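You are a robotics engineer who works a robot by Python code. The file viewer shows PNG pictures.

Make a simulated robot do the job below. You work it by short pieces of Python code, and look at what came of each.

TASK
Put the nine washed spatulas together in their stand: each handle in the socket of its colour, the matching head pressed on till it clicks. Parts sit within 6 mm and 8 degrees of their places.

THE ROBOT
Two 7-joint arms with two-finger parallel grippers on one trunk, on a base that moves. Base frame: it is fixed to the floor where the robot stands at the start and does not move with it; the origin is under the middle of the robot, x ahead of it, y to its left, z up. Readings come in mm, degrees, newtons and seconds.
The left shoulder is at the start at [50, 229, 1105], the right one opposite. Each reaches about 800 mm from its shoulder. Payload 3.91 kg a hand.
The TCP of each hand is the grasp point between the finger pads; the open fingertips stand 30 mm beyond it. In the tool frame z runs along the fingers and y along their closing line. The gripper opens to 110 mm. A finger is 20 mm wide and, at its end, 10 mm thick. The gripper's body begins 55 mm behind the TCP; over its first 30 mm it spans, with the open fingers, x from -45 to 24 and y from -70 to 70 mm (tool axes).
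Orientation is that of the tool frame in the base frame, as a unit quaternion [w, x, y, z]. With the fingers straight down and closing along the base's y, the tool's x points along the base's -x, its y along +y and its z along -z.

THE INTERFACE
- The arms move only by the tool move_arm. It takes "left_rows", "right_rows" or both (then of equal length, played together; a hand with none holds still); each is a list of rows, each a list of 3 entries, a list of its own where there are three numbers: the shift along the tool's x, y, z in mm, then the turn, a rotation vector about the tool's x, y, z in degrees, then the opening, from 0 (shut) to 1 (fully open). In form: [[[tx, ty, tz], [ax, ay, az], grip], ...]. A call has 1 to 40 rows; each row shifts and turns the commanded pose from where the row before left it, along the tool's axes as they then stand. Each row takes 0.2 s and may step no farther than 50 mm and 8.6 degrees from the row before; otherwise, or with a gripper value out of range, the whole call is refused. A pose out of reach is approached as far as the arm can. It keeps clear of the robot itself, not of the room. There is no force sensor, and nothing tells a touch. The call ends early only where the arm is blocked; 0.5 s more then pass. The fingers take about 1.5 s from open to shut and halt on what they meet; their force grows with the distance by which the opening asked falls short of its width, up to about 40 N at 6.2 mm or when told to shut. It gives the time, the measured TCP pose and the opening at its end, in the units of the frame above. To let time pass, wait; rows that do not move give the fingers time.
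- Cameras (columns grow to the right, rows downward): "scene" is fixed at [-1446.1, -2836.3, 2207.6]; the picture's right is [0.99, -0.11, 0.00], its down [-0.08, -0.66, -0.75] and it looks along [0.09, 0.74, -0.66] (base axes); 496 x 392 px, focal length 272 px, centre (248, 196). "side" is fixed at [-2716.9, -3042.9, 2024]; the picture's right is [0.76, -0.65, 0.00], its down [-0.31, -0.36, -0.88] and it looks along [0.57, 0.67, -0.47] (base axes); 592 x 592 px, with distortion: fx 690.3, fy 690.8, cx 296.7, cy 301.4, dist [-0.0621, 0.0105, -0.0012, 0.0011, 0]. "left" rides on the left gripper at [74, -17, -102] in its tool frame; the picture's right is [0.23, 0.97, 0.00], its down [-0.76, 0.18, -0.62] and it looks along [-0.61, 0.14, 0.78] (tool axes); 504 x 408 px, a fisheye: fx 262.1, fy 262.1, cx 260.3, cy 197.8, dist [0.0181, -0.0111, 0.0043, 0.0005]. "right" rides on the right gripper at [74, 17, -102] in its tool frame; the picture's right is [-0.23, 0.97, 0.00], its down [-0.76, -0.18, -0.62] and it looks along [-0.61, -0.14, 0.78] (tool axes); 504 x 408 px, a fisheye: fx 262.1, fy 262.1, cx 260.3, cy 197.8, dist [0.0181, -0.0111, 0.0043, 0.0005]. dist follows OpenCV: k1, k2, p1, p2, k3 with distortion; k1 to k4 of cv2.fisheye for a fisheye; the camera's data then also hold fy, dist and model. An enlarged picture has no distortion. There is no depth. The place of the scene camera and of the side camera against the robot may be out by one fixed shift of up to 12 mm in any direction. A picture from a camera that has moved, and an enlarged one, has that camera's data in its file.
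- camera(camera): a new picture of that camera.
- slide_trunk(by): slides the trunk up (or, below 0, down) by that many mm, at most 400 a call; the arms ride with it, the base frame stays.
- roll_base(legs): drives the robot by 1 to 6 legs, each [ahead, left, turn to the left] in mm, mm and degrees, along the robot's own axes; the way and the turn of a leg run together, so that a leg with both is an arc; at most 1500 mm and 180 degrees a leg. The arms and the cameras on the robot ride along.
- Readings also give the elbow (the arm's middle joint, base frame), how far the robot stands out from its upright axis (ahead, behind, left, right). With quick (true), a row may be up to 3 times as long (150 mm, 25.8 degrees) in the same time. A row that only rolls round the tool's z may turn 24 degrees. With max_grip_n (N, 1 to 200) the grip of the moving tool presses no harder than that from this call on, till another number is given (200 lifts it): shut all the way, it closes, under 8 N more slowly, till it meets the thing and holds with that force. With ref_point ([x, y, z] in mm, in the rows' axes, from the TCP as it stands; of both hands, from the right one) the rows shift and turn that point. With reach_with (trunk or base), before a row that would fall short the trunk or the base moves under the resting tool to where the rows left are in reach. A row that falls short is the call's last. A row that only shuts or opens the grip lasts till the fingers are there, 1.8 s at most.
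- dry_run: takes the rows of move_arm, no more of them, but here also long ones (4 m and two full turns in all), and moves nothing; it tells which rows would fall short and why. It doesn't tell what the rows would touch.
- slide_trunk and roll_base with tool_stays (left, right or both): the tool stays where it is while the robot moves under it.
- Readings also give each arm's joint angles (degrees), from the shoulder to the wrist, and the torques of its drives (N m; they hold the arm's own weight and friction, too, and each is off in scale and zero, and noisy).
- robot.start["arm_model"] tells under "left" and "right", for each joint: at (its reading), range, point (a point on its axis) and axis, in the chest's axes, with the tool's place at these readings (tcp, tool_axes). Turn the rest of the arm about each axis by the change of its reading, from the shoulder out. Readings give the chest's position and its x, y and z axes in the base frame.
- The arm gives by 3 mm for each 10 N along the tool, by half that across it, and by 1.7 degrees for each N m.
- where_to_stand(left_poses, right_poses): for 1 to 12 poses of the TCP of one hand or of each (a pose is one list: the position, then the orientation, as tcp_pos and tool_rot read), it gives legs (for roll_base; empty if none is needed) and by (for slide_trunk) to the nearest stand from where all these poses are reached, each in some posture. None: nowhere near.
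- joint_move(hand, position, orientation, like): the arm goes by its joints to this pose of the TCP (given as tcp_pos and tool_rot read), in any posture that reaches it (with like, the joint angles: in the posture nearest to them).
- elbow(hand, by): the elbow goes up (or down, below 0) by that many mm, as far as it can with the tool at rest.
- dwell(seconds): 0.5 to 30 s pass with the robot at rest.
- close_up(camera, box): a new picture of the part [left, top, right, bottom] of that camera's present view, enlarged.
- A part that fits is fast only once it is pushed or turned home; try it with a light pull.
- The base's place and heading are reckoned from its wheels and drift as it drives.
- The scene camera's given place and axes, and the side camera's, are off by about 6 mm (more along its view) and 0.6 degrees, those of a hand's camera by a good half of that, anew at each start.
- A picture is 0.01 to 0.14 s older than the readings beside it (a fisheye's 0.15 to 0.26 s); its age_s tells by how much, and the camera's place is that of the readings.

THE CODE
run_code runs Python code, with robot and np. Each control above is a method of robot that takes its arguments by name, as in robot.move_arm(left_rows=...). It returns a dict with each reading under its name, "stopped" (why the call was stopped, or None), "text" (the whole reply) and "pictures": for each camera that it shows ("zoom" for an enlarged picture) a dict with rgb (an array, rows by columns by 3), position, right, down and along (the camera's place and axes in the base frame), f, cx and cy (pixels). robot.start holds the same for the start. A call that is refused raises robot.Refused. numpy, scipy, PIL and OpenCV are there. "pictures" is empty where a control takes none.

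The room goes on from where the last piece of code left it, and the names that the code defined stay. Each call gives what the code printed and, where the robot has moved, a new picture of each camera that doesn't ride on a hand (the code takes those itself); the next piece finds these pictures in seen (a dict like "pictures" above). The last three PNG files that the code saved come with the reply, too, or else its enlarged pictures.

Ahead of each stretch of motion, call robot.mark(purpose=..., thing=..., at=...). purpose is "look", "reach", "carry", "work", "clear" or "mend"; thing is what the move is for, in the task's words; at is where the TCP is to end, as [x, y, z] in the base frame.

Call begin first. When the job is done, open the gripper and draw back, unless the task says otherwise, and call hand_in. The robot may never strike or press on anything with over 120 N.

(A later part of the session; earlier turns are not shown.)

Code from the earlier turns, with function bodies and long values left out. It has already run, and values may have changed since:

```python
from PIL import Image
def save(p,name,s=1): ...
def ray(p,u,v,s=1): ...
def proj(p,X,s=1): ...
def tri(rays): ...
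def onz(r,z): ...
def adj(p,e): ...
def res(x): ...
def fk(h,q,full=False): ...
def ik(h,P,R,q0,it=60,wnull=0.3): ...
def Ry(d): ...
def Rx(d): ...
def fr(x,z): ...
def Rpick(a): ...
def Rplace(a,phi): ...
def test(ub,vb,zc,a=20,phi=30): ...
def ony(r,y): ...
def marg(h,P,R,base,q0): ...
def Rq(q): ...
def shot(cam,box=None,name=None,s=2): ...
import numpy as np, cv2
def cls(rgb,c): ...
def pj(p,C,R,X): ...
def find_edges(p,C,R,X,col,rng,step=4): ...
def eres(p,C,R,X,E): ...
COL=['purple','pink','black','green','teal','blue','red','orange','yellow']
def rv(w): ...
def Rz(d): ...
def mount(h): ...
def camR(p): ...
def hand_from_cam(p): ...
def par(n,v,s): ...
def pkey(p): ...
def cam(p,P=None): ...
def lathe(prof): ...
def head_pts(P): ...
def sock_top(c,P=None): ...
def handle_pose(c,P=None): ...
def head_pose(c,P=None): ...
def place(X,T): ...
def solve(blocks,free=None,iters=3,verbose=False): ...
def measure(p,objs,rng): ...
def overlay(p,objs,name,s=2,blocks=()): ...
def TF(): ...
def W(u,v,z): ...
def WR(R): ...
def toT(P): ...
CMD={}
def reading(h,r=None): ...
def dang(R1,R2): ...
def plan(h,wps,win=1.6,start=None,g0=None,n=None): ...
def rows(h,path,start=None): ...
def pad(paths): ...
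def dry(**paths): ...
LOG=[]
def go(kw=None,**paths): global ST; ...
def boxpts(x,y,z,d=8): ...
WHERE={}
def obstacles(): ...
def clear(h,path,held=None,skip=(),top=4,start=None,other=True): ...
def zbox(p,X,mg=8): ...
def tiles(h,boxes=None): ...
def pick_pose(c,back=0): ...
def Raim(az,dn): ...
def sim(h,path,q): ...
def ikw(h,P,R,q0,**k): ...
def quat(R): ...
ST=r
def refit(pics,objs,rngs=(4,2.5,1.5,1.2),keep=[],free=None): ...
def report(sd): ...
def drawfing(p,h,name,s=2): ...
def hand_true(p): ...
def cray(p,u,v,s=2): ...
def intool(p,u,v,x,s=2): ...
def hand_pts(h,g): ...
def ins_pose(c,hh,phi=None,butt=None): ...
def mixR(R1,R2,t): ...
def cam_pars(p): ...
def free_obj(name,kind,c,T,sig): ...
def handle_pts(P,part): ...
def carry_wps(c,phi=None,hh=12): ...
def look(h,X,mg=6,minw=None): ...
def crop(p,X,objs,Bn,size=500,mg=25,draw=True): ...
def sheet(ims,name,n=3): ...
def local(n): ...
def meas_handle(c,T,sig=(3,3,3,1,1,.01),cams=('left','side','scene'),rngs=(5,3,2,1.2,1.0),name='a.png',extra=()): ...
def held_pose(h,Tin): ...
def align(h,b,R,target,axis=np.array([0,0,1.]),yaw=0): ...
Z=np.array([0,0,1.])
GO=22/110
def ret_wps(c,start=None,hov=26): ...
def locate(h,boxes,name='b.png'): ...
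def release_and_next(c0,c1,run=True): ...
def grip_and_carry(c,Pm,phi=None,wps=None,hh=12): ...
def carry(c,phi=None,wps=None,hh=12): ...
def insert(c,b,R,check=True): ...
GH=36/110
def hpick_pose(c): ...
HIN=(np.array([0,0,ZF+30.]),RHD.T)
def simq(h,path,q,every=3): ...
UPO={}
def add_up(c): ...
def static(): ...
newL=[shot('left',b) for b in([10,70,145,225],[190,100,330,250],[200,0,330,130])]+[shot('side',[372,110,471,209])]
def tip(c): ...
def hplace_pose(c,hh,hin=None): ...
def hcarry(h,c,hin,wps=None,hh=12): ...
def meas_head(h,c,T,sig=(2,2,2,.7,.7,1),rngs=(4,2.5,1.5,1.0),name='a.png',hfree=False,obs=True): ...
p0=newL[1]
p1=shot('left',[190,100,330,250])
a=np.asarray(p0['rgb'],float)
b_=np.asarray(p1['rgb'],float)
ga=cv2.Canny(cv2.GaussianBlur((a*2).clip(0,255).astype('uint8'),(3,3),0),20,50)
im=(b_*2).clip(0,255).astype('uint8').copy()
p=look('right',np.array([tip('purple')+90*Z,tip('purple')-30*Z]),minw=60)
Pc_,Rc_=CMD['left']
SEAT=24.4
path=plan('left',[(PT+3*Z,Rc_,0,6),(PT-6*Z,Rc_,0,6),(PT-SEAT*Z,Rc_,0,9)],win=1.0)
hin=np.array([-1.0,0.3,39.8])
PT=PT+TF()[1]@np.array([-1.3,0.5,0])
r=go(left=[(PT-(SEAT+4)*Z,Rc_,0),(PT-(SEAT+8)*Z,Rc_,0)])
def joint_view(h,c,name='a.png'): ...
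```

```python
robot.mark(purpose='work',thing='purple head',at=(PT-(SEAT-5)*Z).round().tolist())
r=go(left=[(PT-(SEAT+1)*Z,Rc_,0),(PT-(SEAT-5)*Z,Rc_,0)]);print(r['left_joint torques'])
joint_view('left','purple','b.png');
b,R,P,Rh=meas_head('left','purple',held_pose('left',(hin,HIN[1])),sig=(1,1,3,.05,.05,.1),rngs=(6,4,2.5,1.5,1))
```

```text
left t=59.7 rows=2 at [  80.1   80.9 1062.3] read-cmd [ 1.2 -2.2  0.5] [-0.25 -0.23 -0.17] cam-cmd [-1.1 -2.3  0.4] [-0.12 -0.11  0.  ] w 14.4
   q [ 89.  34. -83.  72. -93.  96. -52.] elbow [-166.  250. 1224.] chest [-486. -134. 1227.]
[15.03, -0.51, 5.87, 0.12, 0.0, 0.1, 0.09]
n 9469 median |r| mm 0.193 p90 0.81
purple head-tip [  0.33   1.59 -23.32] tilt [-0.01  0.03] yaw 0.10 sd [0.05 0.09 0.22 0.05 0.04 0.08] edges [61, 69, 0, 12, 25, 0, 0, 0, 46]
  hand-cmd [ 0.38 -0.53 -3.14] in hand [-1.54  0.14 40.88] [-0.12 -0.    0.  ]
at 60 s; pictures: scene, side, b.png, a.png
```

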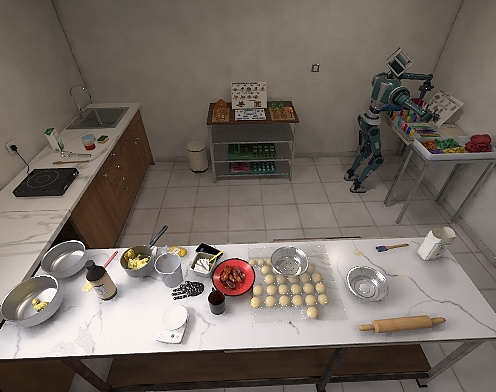

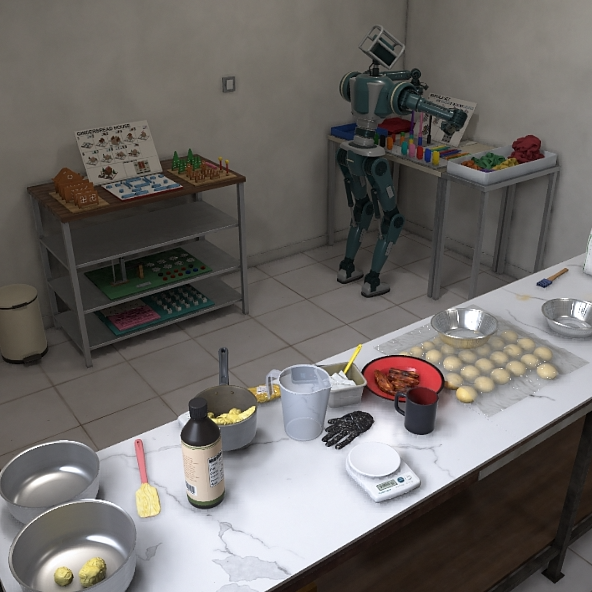

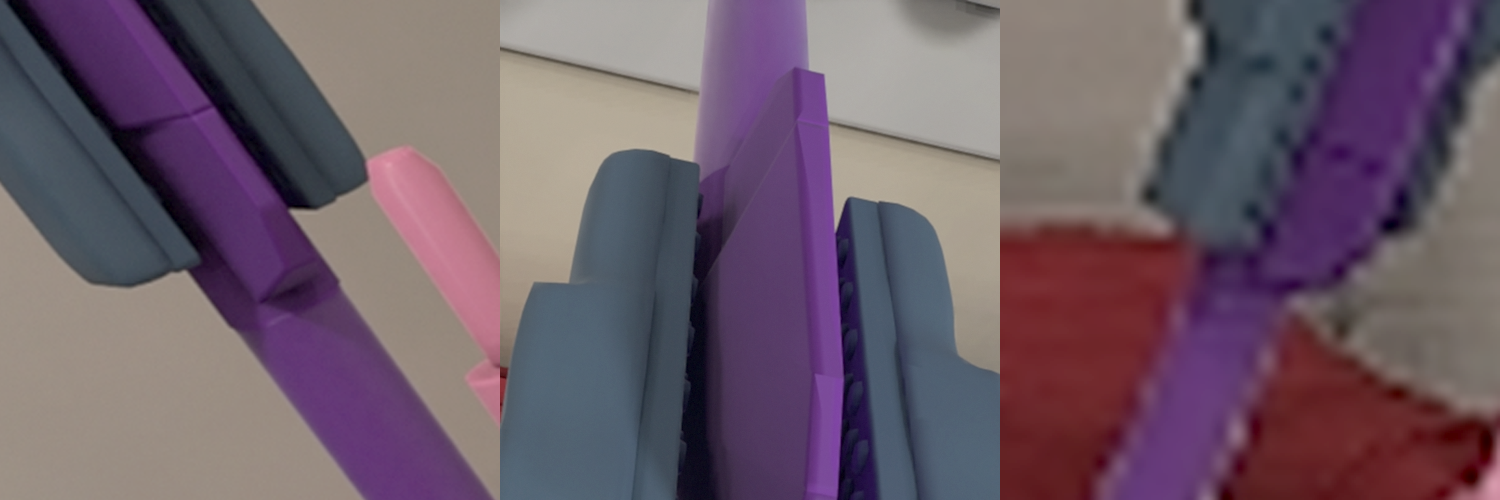

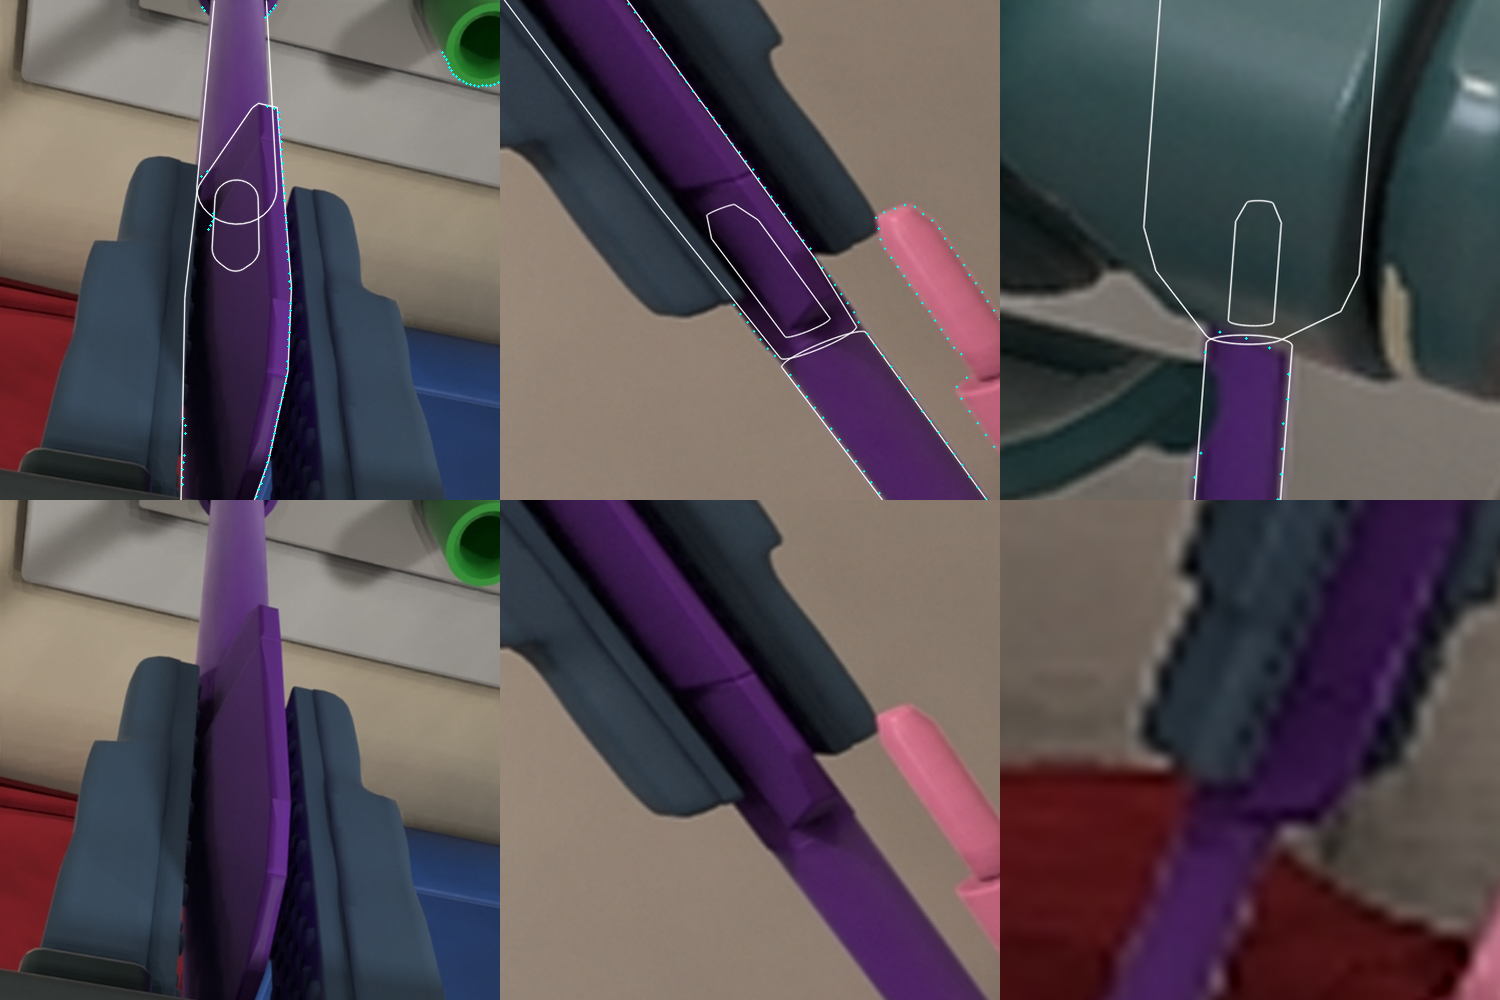

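```python
GHR=30/110
def head_release(h,c,PT):
    R=CMD[h][1];P=PT-(SEAT+0.5)*Z;WHERE['d_'+c]='stand'
    robot.mark(purpose='clear',thing=c+' head',at=(P+80*Z).round().tolist())
    return [(P,R,0),(P,R,GHR)]
def to_head_wps(h,c,start=None):
    P,R=start or CMD[h];Pd,Rd=hpick_pose(c);a=toT(P);b=toT(Pd);dv=(b-a)*[1,1,0];n=dv/np.linalg.norm(dv)
    return [(P+84*Z,R,GHR,34),(W(*(a+n*60)[:2],a[2]+84),R,GH),(W(*(b-n*50)[:2],1005),Rd,GH),(Pd+90*Z,Rd,GH),(Pd+25*Z,Rd,28/110,30),(Pd,Rd,24/110,18)]
def grip_head(h,c,path,other=None,skip=()):
    Pd,Rd=path[-1][:2]
    clear(h,path,top=5,skip=skip);m=clear(h,path,top=1,skip=['d_'+c]+list(skip))
    paths={h:path+[(Pd,Rd,0)]};paths.update(other or {})
    d=robot.dry_run(**{k+'_rows':rows(k,p) for k,p in pad(paths).items()})['text'];print(d)
    assert m>6 and 'short' not in d
    robot.mark(purpose='reach',thing=c+' head',at=Pd.round().tolist())
    r=go(**paths);assert 13<r[h+'_gripper_width']<16.5
    return inhand(h,c)
def inhand(h,c):
    WHERE['d_'+c]='hand'
    ps=[shot(h,b) for b in(([10,70,145,225],[200,0,330,130],[30,0,230,200]) if h=='left' else ([360,70,495,225],[175,0,305,130],[275,0,475,200]))]+[shot(h,[190,100,330,250])]
    Bn,sd=refit(ps,static(),(4,2,1.2,1.0),free=local)
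    P,R=hand_true(ps[0]);b,Rb=head_pose(c);hin=R.T@(b-P)
    print('hand-cmd',(P-CMD[h][0])@TF()[1],dang(CMD[h][1],R)@TF()[1],'sd',sd[pkey(ps[0])],'in hand',hin,dang(HIN[1],R.T@Rb))
    hin[1]=0.3 if h=='left' else 0
    ob,pose=free_obj('f_in_'+c,'d',c,(P+R@hin,Rb),[1]*6)
    sheet([overlay(p,static()+ob,None,1,Bn) for p in (ps[0],ps[2],ps[3])],'b.png');return hin
def locate2(h,c,hin,obs=True):
    # place of the held head from the hand's own picture of the stand
    oh='left' if h=='right' else 'right';t=tip(c)
    bx=([200,0,400,200],[300,60,500,260],[40,20,240,220],[150,0,300,150]) if h=='left' else ([105,0,305,200],[5,60,205,260],[265,20,465,220],[205,0,355,150])
    ps=[shot(h,b) for b in bx]
    Bn,sd=refit(ps,static(),(4,2.5,1.5,1.0),free=local);P,R=hand_true(ps[0]);b=P+R@hin
    print('hand-cmd',(P-CMD[h][0])@TF()[1],dang(CMD[h][1],R)@TF()[1],'sd',sd[pkey(ps[0])][:3],'head-tip',(b-t)@TF()[1])
    ob,pose=free_obj('f_in_'+c,'d',c,(b,R@HIN[1]),[1]*6);show=ob+UPO[c];X=np.array([t-40*Z,b+45*Z])
    ims=[overlay(shot(h,[200,100,330,240]),show,None,1)[:500,:500]]
    if obs:
        po=[look(oh,X,minw=84),look(oh,np.array([sock_top(k)-dz*Z for k in COL for dz in(0,50)])),look(oh,np.array([t,t-200*Z]))]
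        refit([p for p in po if p is not None],static(),(3,1.5,1.0),free=local);ims.append(crop(po[0],X,show,(),mg=12))
    ims.append(crop(look('scene',X),X,show,(),mg=12))
    if not obs: ims.append(crop(look('side',X),X,show,(),mg=12))
    sheet(ims,'a.png');return b
go(left=head_release('left','purple',PT))
path=plan('left',to_head_wps('left','pink'))
hin=grip_head('left','pink',path)
```

```text
left t=60.4 rows=2 at [  80.1   80.9 1056.8] read-cmd [ 0.5 -2.1  1.6] [-0.09 -0.24 -0.17] cam-cmd [-0.  -0.6 -0.1] [-0.06 -0.17  0.03] w 30.3
   q [ 88.  34. -83.  72. -93.  95. -52.] elbow [-170.  249. 1223.] chest [-486. -134. 1227.]
left clearance: fing-d_purple 3@4, fing-d_pink 4@19, fing-h_purple 7@1, fing-tray 12@19, body-d_pink 16@19 of 19
left clearance: fing-d_purple 3@4 of 19
every row is in reach
Traceback (most recent call last):
  File "code42", line 45, in <module>
    hin=grip_head('left','pink',path)
  File "code42", line 15, in grip_head
    assert m>6 and 'short' not in d
           ^^^^^^^^^^^^^^^^^^^^^^^^
AssertionError
at 60 s; pictures: scene, side
```

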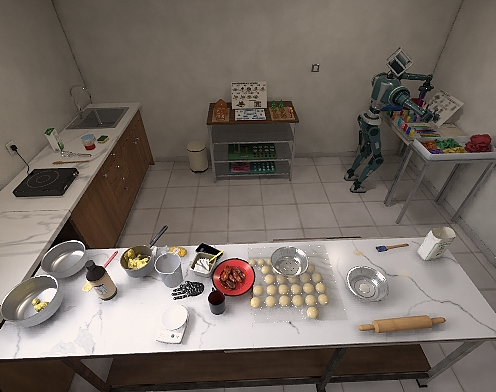

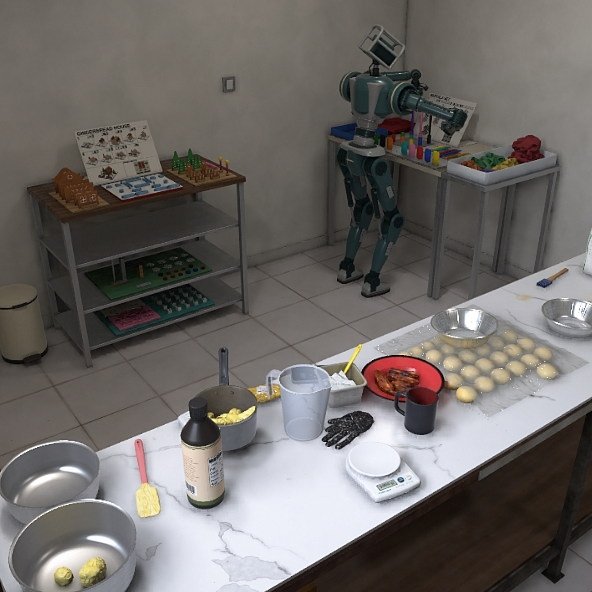

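```python
def to_head_wps(h,c,start=None):
    P,R=start or CMD[h];Pd,Rd=hpick_pose(c);a=toT(P);b=toT(Pd);dv=(b-a)*[1,1,0];n=dv/np.linalg.norm(dv)
    return [(P+98*Z,R,GH,34),(W(*(a+n*70)[:2],a[2]+96),R,GH),(W(*(b-n*50)[:2],1010),Rd,GH),(Pd+92*Z,Rd,GH),(Pd+25*Z,Rd,28/110,30),(Pd,Rd,24/110,18)]
path=plan('left',to_head_wps('left','pink'))
hin=grip_head('left','pink',path)
joint_view('left','purple','c.png');
```

```text
left clearance: fing-d_pink 4@20, fing-d_purple 7@1, fing-h_purple 7@1, fing-tray 12@20, body-d_pink 16@20 of 20
left clearance: fing-d_purple 7@1 of 20
every row is in reach
left t=65.5 rows=21 at [-215.6 -226.7  872.2] read-cmd [ 0.3 -0.2  0.2] [ 0.08  0.08 -0.17] cam-cmd [ 0.2 -0.  -0. ] [-0.02  0.16 -0.15] w 14.2
   q [  72.   -3. -106.  100. -110.   80.   17.] elbow [-148.   55. 1123.] chest [-487. -135. 1224.]
n 520 median |r| mm 0.136 p90 0.39
hand-cmd [-0.75 -0.7  -1.17] [-0.02  0.16 -0.13] sd [0.09 0.09 0.14 0.04 0.03 0.03] in hand [-0.71 -0.87 40.82] [ 0.16 -0.02  0.13]
at 66 s; pictures: scene, side, b.png, c.png
```

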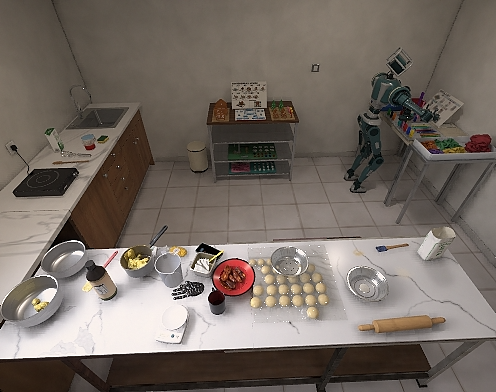

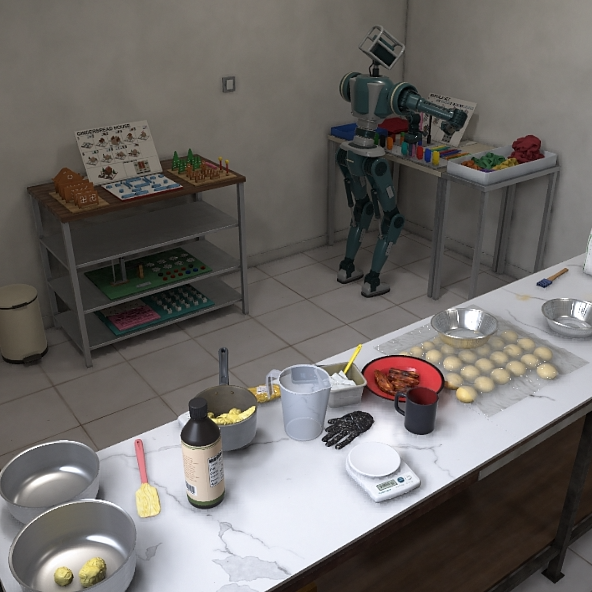

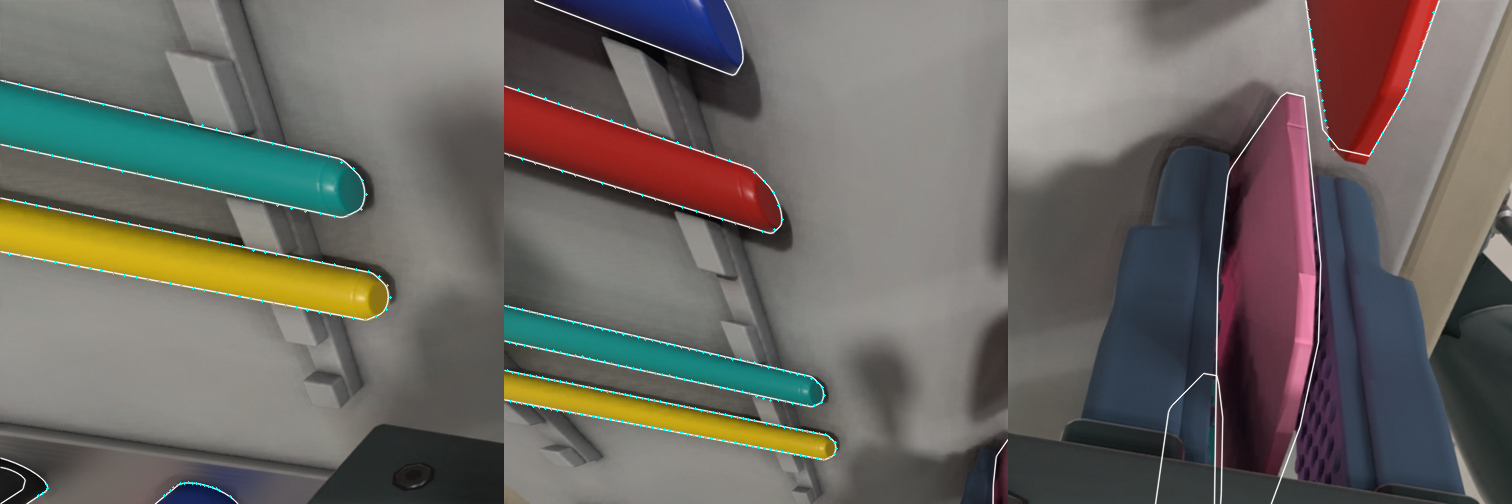

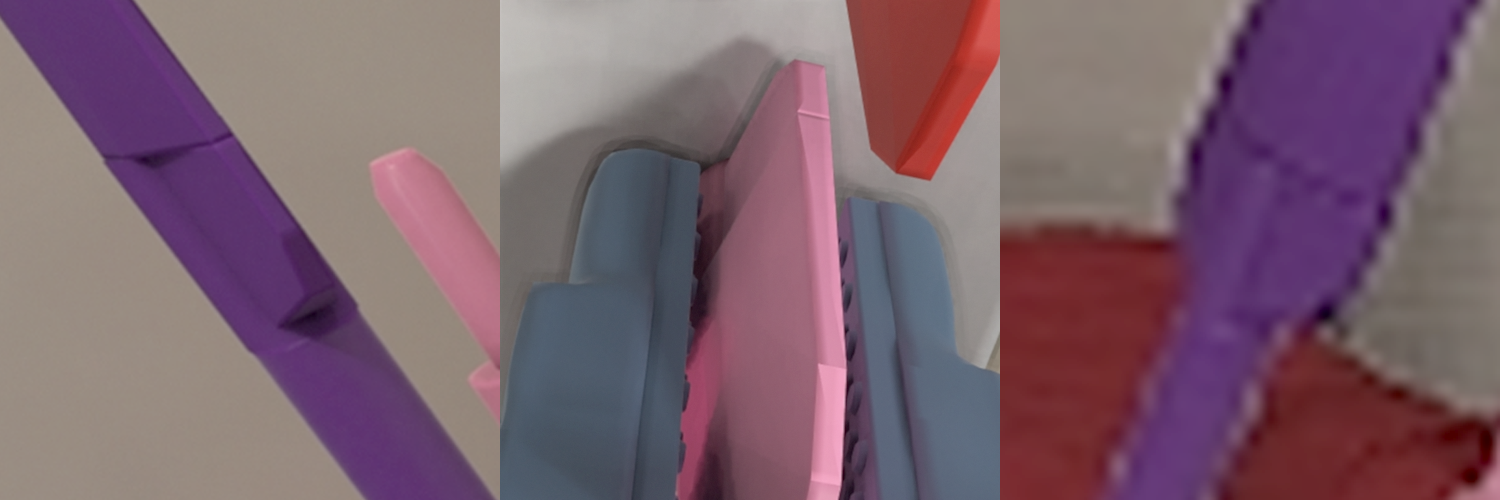

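```python
r=hcarry('left','pink',hin)
b=locate2('left','pink',hin)
```

```text
left clearance: held-d_teal 7@2, held-h_pink 9@14, fing-d_teal 11@3, held-tray 14@1, held-d_red 16@1, fing-h_pink 21@14 of 14
every row is in reach
left t=68.9 rows=15 at [  80.3   -1.4 1094.8] read-cmd [ 0.2 -1.3  2.2] [-0.16  0.01 -0.33] cam-cmd [-0.6 -1.6  0.8] [-0.12 -0.07 -0.15] w 14.2
   q [ 94.  23. -85.  68. -89.  98. -45.] elbow [-146.  195. 1247.] chest [-487. -135. 1224.]
n 973 median |r| mm 0.178 p90 0.68
hand-cmd [-1.08 -0.83 -0.16] [-0.14  0.17 -0.17] sd [0.06 0.09 0.07] head-tip [-1.2  -0.93 11.84]
n 1191 median |r| mm 0.119 p90 0.41
at 69 s; pictures: scene, side, a.png
```

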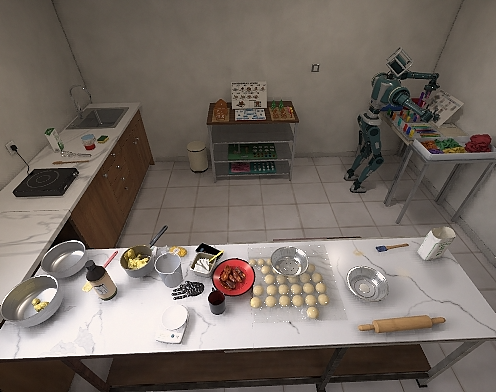

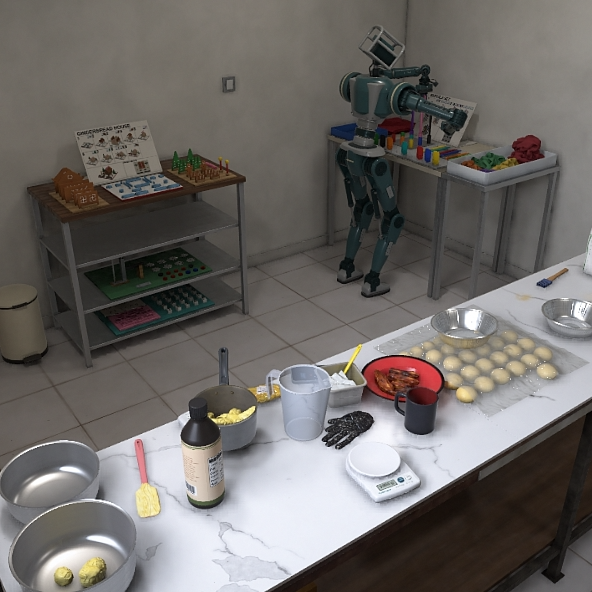

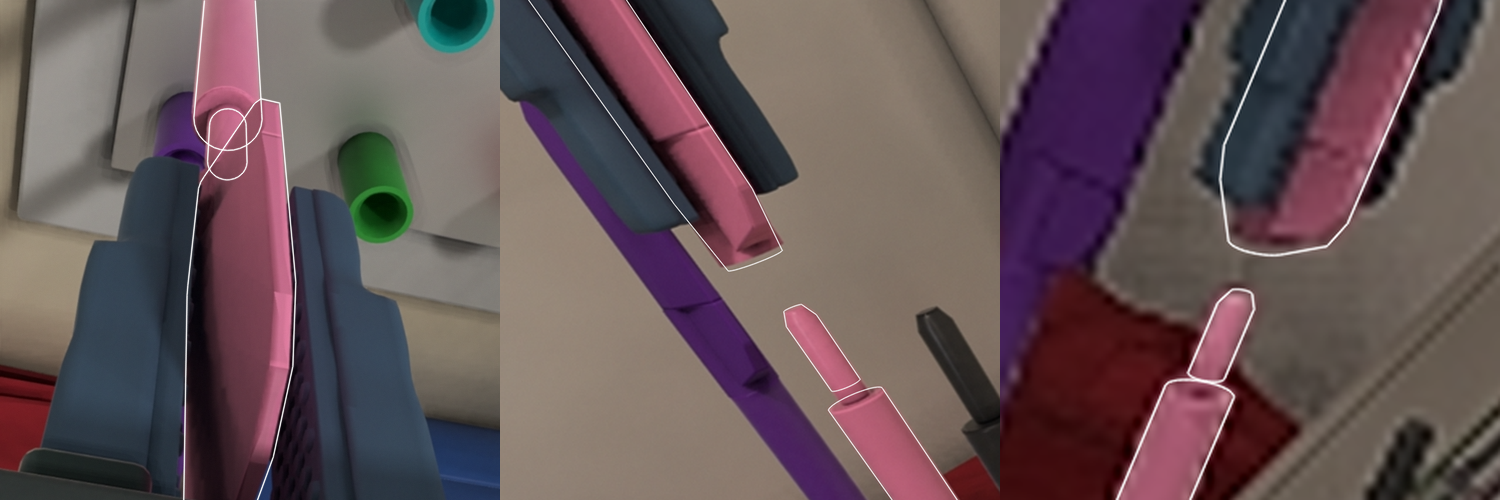

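```python
def press(h,c,b,over=9.5,gain=0.6):
    Pc_,Rc_=CMD[h];e=b-tip(c);PT=Pc_-e*[gain,gain,1]-0.7*Z
    path=plan(h,[(PT+3*Z,Rc_,0,7),(PT-6*Z,Rc_,0,7),(PT-18*Z,Rc_,0,10),(PT-(SEAT+over)*Z,Rc_,0,6)],win=1.0)
    robot.mark(purpose='work',thing=c+' head',at=(PT-SEAT*Z).round().tolist())
    r=go(**{h:path});dz=(reading(h)[0][2]+LOG[-1][4][0][2])/2-CMD[h][0][2];print('give %.1f'%dz,r[h+'_joint torques'])
    return PT,dz
def pull(h,c,PT):
    R=CMD[h][1];robot.mark(purpose='work',thing=c+' head',at=(PT-(SEAT-5)*Z).round().tolist())
    r=go(**{h:[(PT-(SEAT+1)*Z,R,0),(PT-(SEAT-5.5)*Z,R,0)]});print(r[h+'_joint torques'])
PT,dz=press('left','pink',b)
i1=joint_view('left','pink',None)
if 6<dz<11.5 and not ST['stopped']:
    pull('left','pink',PT);i1+=joint_view('left','pink',None)
sheet(i1,'a.png')
```

```text
left t=70.8 rows=8 at [  81.    -0.8 1048.3] read-cmd [-0.2 -2.6  8.9] [-0.26 -0.39 -0.17] cam-cmd [ 0.3 -2.2  9.5] [-0.12 -0.47 -0.16] w 14.2
   q [ 90.  23. -86.  69. -92.  94. -45.] elbow [-144.  201. 1227.] chest [-488. -135. 1225.]
give 9.2 [7.03, 0.26, 1.44, -0.34, -0.07, -0.24, -0.01]
left t=71.5 rows=2 at [  81.    -0.8 1063.3] read-cmd [-1.  -2.1 -0.6] [-0.08 -0.08 -0.33] cam-cmd [-0.6 -2.5 -1.2] [ 0.   -0.06 -0.15] w 14.2
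   q [ 91.  23. -86.  68. -91.  94. -45.] elbow [-143.  195. 1230.] chest [-487. -134. 1223.]
[15.61, -0.06, 5.63, -0.46, -0.02, 0.08, 0.0]
at 72 s; pictures: scene, side, a.png
```

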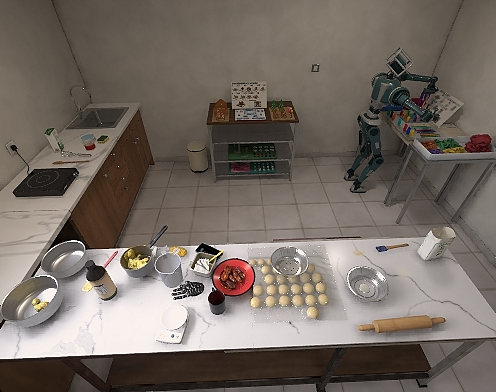

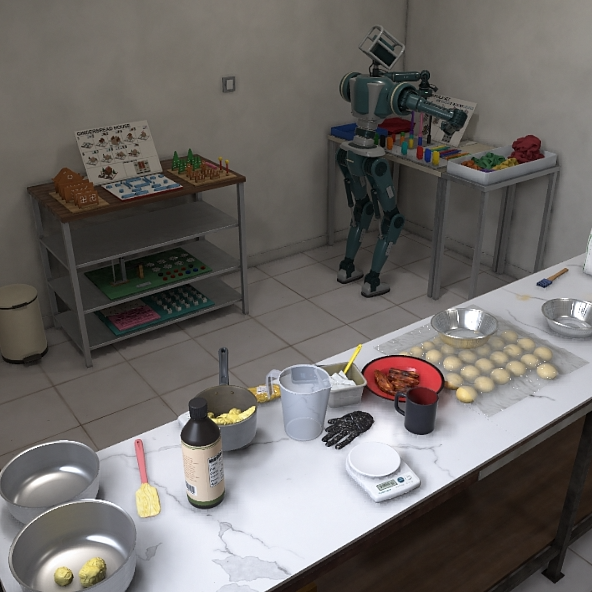

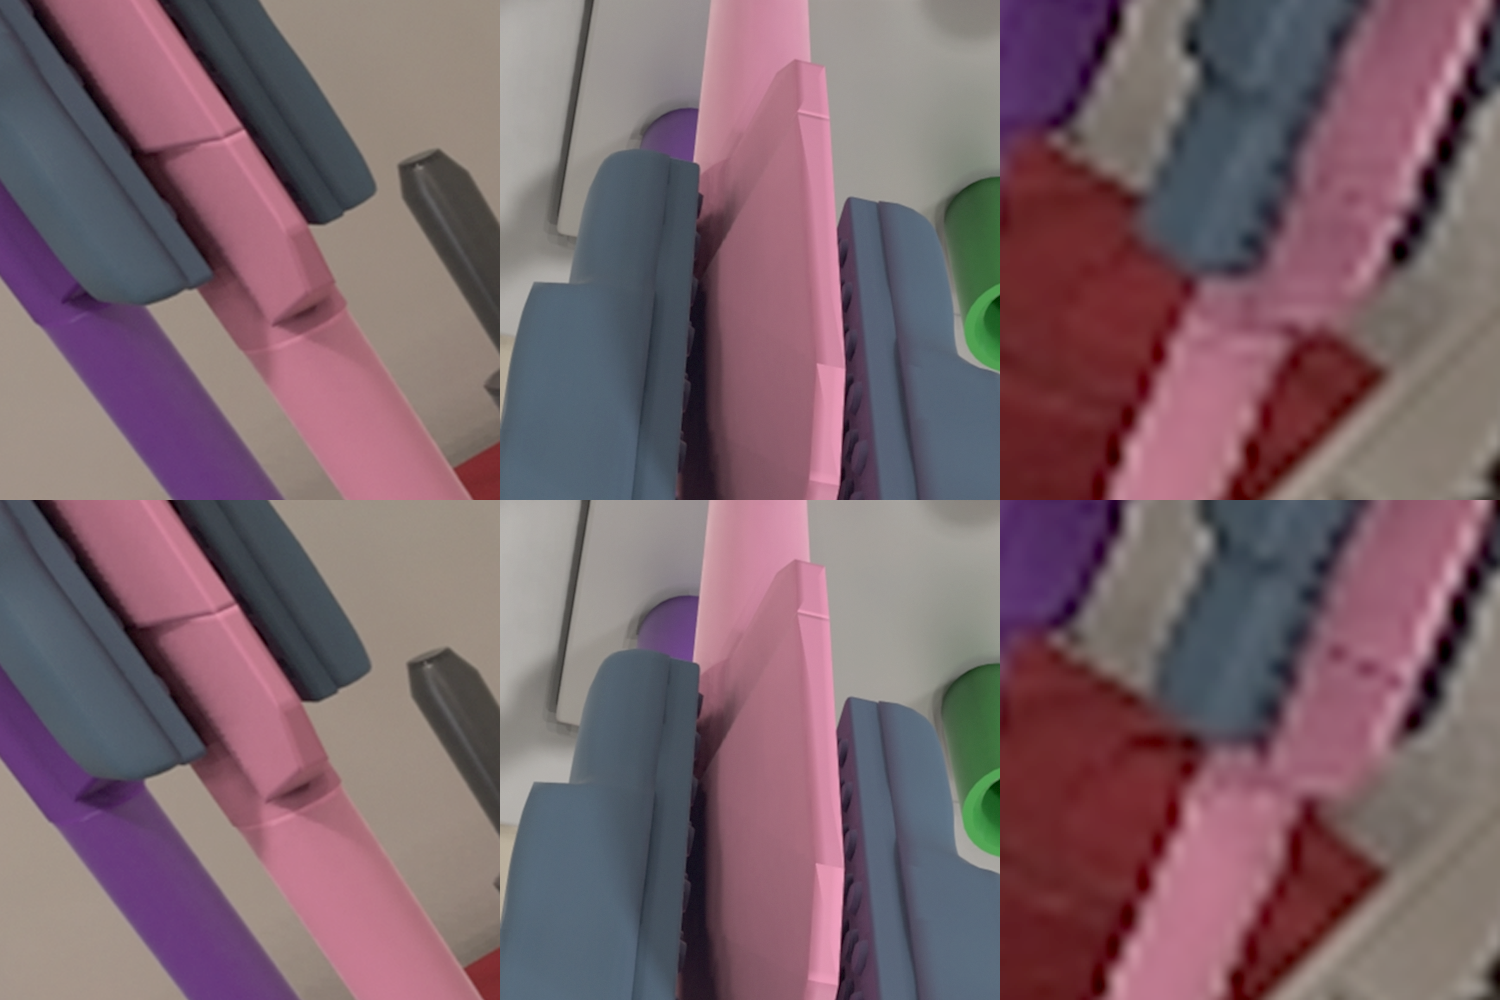

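```python
go(left=head_release('left','pink',PT))
hin=grip_head('left','black',plan('left',to_head_wps('left','black')))
r=hcarry('left','black',hin)
b=locate2('left','black',hin)
```

```text
left t=72.2 rows=2 at [  81.    -0.8 1057.3] read-cmd [ 1.6 -3.1  0.4] [-0.08 -0.08 -0.33] cam-cmd [-0.2 -2.8 -1.2] [-0.04 -0.13 -0.21] w 30.6
   q [ 90.  23. -86.  68. -91.  94. -45.] elbow [-144.  194. 1225.] chest [-487. -134. 1224.]
left clearance: fing-d_black 4@17, fing-h_pink 7@1, fing-d_pink 7@1, fing-tray 12@17, body-d_black 16@17 of 17
left clearance: fing-h_pink 7@1 of 17
every row is in reach
left t=77.1 rows=18 at [-215.7   38.2  872.2] read-cmd [1.5 0.3 0. ] [ 0.    0.   -0.33] cam-cmd [ 1.2 -1.3 -0.8] [ 0.1  -0.12 -0.18] w 14.7
   q [  65.   52. -103.  133. -124.   78.   -4.] elbow [-251.  326. 1137.] chest [-486. -137. 1226.]
n 686 median |r| mm 0.108 p90 0.28
hand-cmd [ 0.11  0.45 -1.6 ] [ 0.1   0.01 -0.12] sd [0.05 0.07 0.08 0.03 0.02 0.02] in hand [ 0.52  0.1  40.4 ] [ 0.01  0.1  -0.15]
left clearance: held-h_black 8@13, held-d_orange 12@2, held-tray 13@1, held-d_green 16@1, fing-h_black 20@13, fing-d_orange 21@3 of 13
every row is in reach
left t=80.4 rows=14 at [  80.4  -79.5 1093.8] read-cmd [-0.7 -1.7  1.1] [ 0.    0.   -0.33] cam-cmd [-1.8 -2.4  0.3] [ 0.08 -0.15 -0.25] w 14.7
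   q [ 94.  11. -85.  60. -90.  97. -41.] elbow [-131.  131. 1252.] chest [-486. -137. 1226.]
n 827 median |r| mm 0.220 p90 0.62
hand-cmd [ 0.06 -0.5   0.5 ] [ 0.08  0.17 -0.01] sd [0.08 0.17 0.11] head-tip [-0.06 -0.45 12.5 ]
n 1144 median |r| mm 0.132 p90 0.41
at 80 s; pictures: scene, side, b.png, a.png
```

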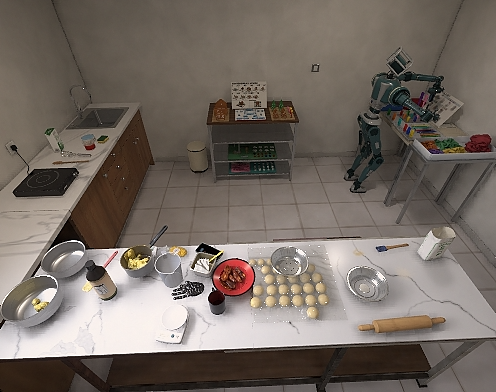

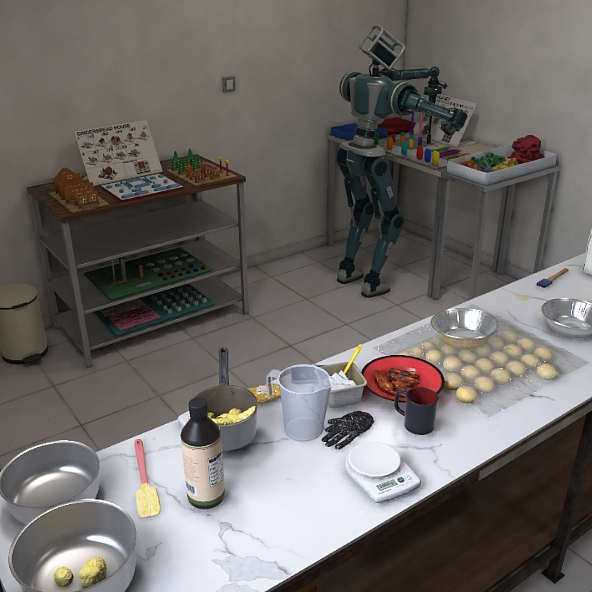

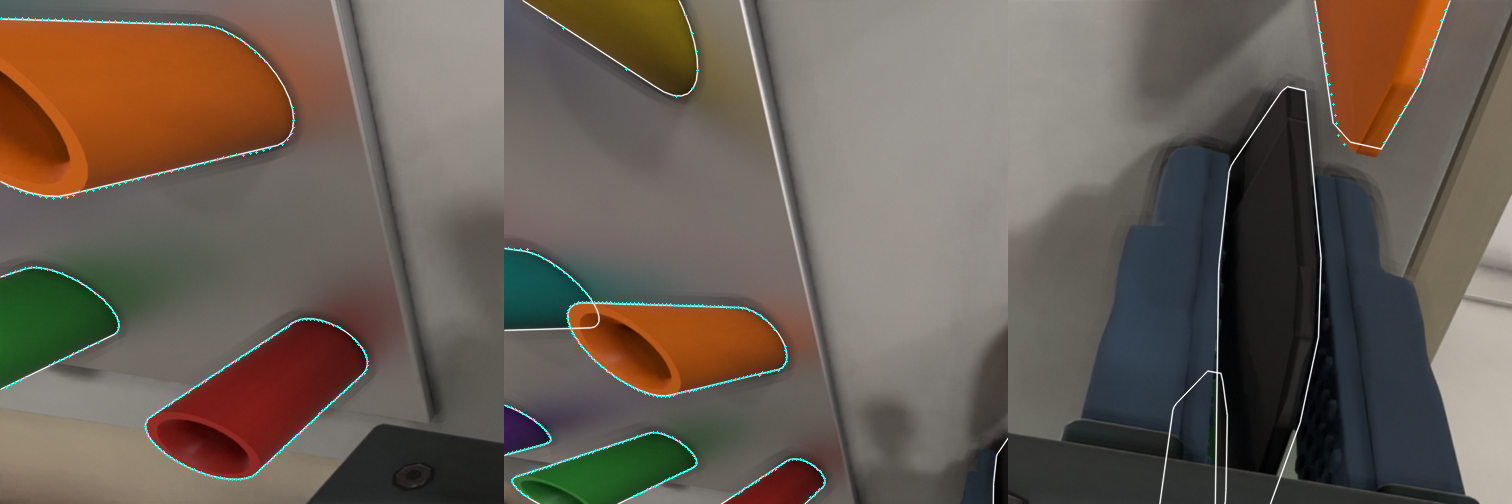

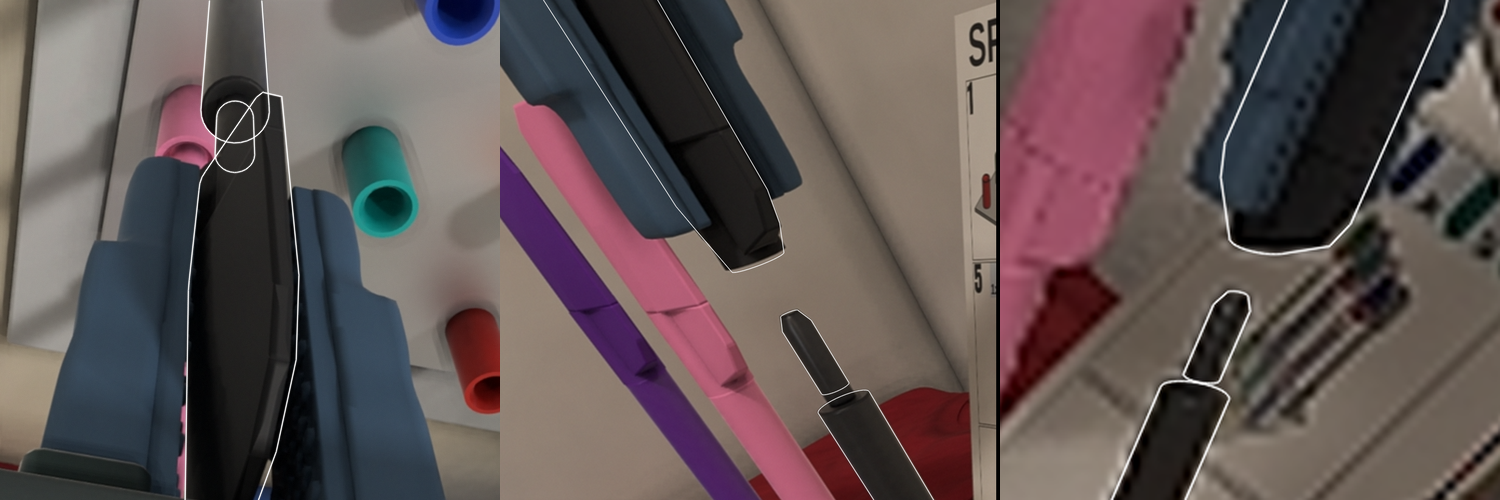

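```python
PT,dz=press('left','black',b+TF()[1]@np.array([0,-1.0,0]))
i1=joint_view('left','black',None)
if 6<dz<11.5 and not ST['stopped']:
    pull('left','black',PT);i1+=joint_view('left','black',None)
sheet(i1,'a.png')
```

```text
left t=82.2 rows=8 at [  80.4  -78.6 1046.7] read-cmd [-1.2 -3.4 10.2] [-0.11 -0.56 -0.33] cam-cmd [-0.8 -4.4 10.9] [-0.16 -0.46 -0.3 ] w 14.7
   q [ 90.  11. -86.  61. -92.  93. -40.] elbow [-128.  133. 1230.] chest [-489. -136. 1226.]
give 10.6 [5.32, 0.24, 0.49, 0.18, -0.07, -0.23, -0.01]
left t=83.1 rows=2 at [  80.4  -78.6 1061.7] read-cmd [-0.4 -2.9  1.2] [-0.08  0.08 -0.41] cam-cmd [-1.1 -2.9 -1.1] [ 0.1   0.02 -0.14] w 14.7
   q [ 91.  11. -86.  61. -91.  94. -40.] elbow [-128.  135. 1231.] chest [-486. -135. 1226.]
[15.82, -0.93, 5.25, -0.25, 0.07, 0.07, 0.03]
at 83 s; pictures: scene, side, a.png
```

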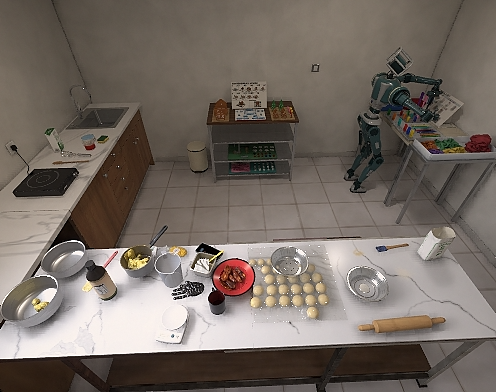

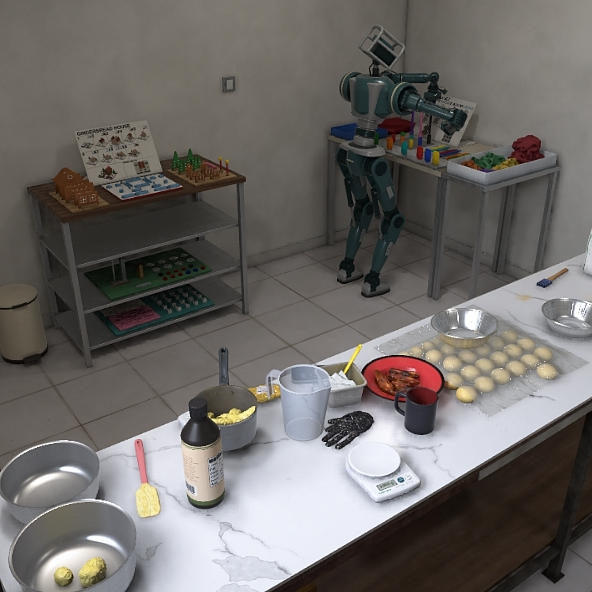

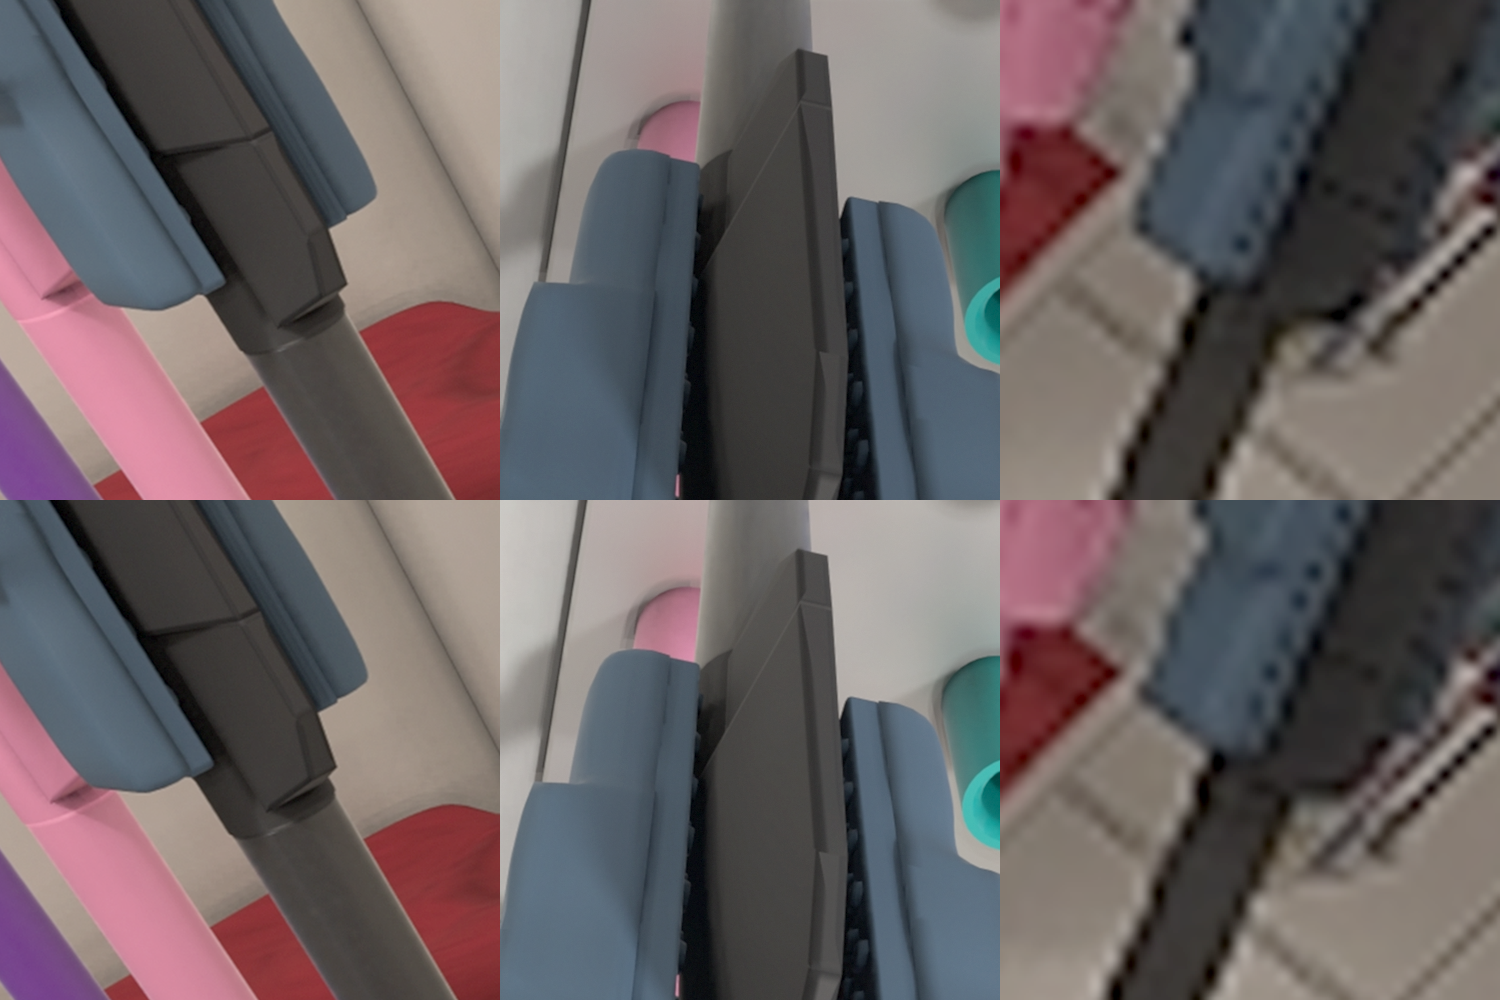

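```python
go(left=head_release('left','black',PT))
P,R=CMD['left'];a=toT(P)
PARK_L=(W(-170,290,1080),R)
pl_=plan('left',[(P+98*Z,R,GH,34),(W(10,-30,a[2]+96),R,GH),(PARK_L[0],R,GH)])
clear('left',pl_);simq('left',pl_,ST['left_joint angles'],4)
Pk,Rk=pick_pose('green')
for wp in ([(Pk+48*Z,Rk,GO),(Pk+26*Z,Rk,GO,18)],[(W(35,-350,985),WR(Raim(15,42)),GO),(Pk+48*Z,Rk,GO),(Pk+26*Z,Rk,GO,18)]):
    pr_=plan('right',wp);clear('right',pr_);q=simq('right',pr_,ST['right_joint angles'],3)
dry(left=pl_,right=pr_)
```

```text
left t=83.8 rows=2 at [  80.4  -78.6 1055.7] read-cmd [-1.1 -1.4  1.4] [ 0.    0.   -0.41] cam-cmd [ 0.5 -1.2 -0.3] [ 0.08 -0.24 -0.22] w 30.5
   q [ 90.  12. -86.  61. -92.  93. -40.] elbow [-129.  136. 1228.] chest [-486. -135. 1226.]
left clearance: fing-h_black 7@1, fing-d_black 7@1, body-d_black 15@1, body-d_pink 17@1 of 16
4 [104.  13. -92.  62. -79.  97. -40.] 0 0 18
8 [110.  42. -98. 101. -74.  92. -32.] 0 0 23
12 [ 111.   72. -100.  119.  -80.   96.  -43.] 0 0 19
16 [102.  95. -92. 121. -86.  99. -64.] 0 0 16
right clearance: fing-h_orange 8@17, fing-h_green 8@17, body-cloth 27@17, fing-tray 31@17 of 17
3 [  77.   64. -108.  114.  -26.  -18.  -70.] 0 0 30
6 [ 108.   56. -137.  112.   32.  -18. -100.] 0 0 10
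9 [ 110.   51. -136.  102.   89.  -33. -143.] 0 0 11
12 [  92.   49. -111.   86.   98.  -66. -152.] 0 0 20
15 [  82.   39. -102.   63.  100.  -89. -157.] 0 0 15
17 [  77.   37.  -98.   59.   97.  -90. -158.] 0 0 14
right clearance: fing-h_orange 8@17, fing-h_green 8@17, body-cloth 27@17, fing-tray 31@17 of 17
3 [  76.   63. -106.  116.  -21.  -27.  -76.] 0 0 28
6 [  90.   59. -113.  117.   26.  -41. -104.] 0 0 27
9 [  92.   56. -110.  107.   65.  -52. -129.] 0 0 37
12 [  86.   49. -102.   88.   88.  -71. -145.] 0 0 27
15 [  80.   39.  -98.   63.   97.  -90. -157.] 0 0 15
17 [  76.   37.  -95.   59.   95.  -91. -158.] 0 0 14
every row is in reach
at 84 s; pictures: scene, side
```

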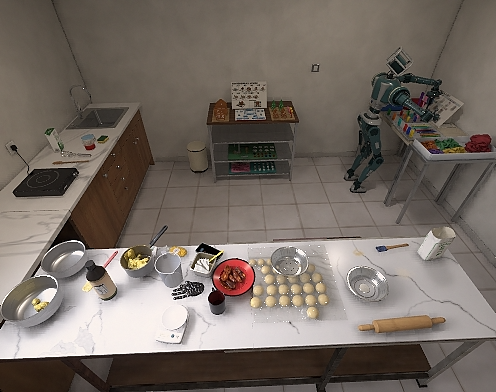

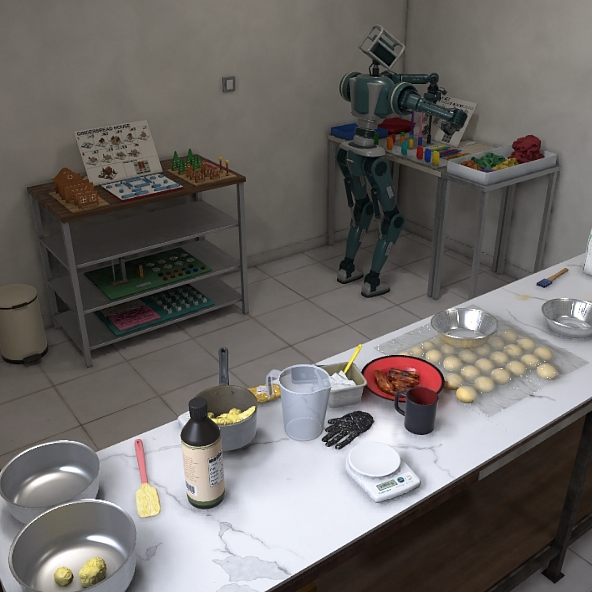

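```python
PARK_L=(W(-170,265,1080),R)
pl_=plan('left',[(P+98*Z,R,GH,34),(W(10,-30,a[2]+96),R,GH),(PARK_L[0],R,GH)])
robot.mark(purpose='reach',thing='green handle',at=Pk.round().tolist())
r=go(left=pl_,right=pr_)
RB=([200,0,400,200],[120,0,320,200],[30,0,230,200])
P,R,Bn=locate('right',RB)
shot('side',[385,85,484,184],'a.png');
```

```text
left t=87.6 rows=17 at [-170.  265. 1080.] read-cmd [-1.6 -1.3  0.8] [ 0.01  0.16 -0.41] cam-cmd [-1.4 -1.1  0.4] [ 0.07  0.08 -0.24] w 36.2
   q [ 88.  93. -79. 125. -84.  98. -58.] elbow [-435.  407. 1231.] chest [-486. -135. 1225.]
right t=87.6 rows=17 at [  22.3 -442.8  892.7] read-cmd [-0.8  0.5  1.1] [0.07 0.17 0.18] cam-cmd [-1.1  0.  -0.4] [0.12 0.12 0.05] w 21.7
   q [  87.   34. -119.   59.  112.  -82. -161.] elbow [-171. -522. 1206.] chest [-486. -135. 1225.]
n 1100 median |r| mm 0.163 p90 0.51
hand-cmd [-1.68 -1.73 -2.4 ] [0.28 0.07 0.04] sd [0.05 0.11 0.08 0.04 0.02 0.02]
at 88 s; pictures: scene, side, b.png, a.png
```

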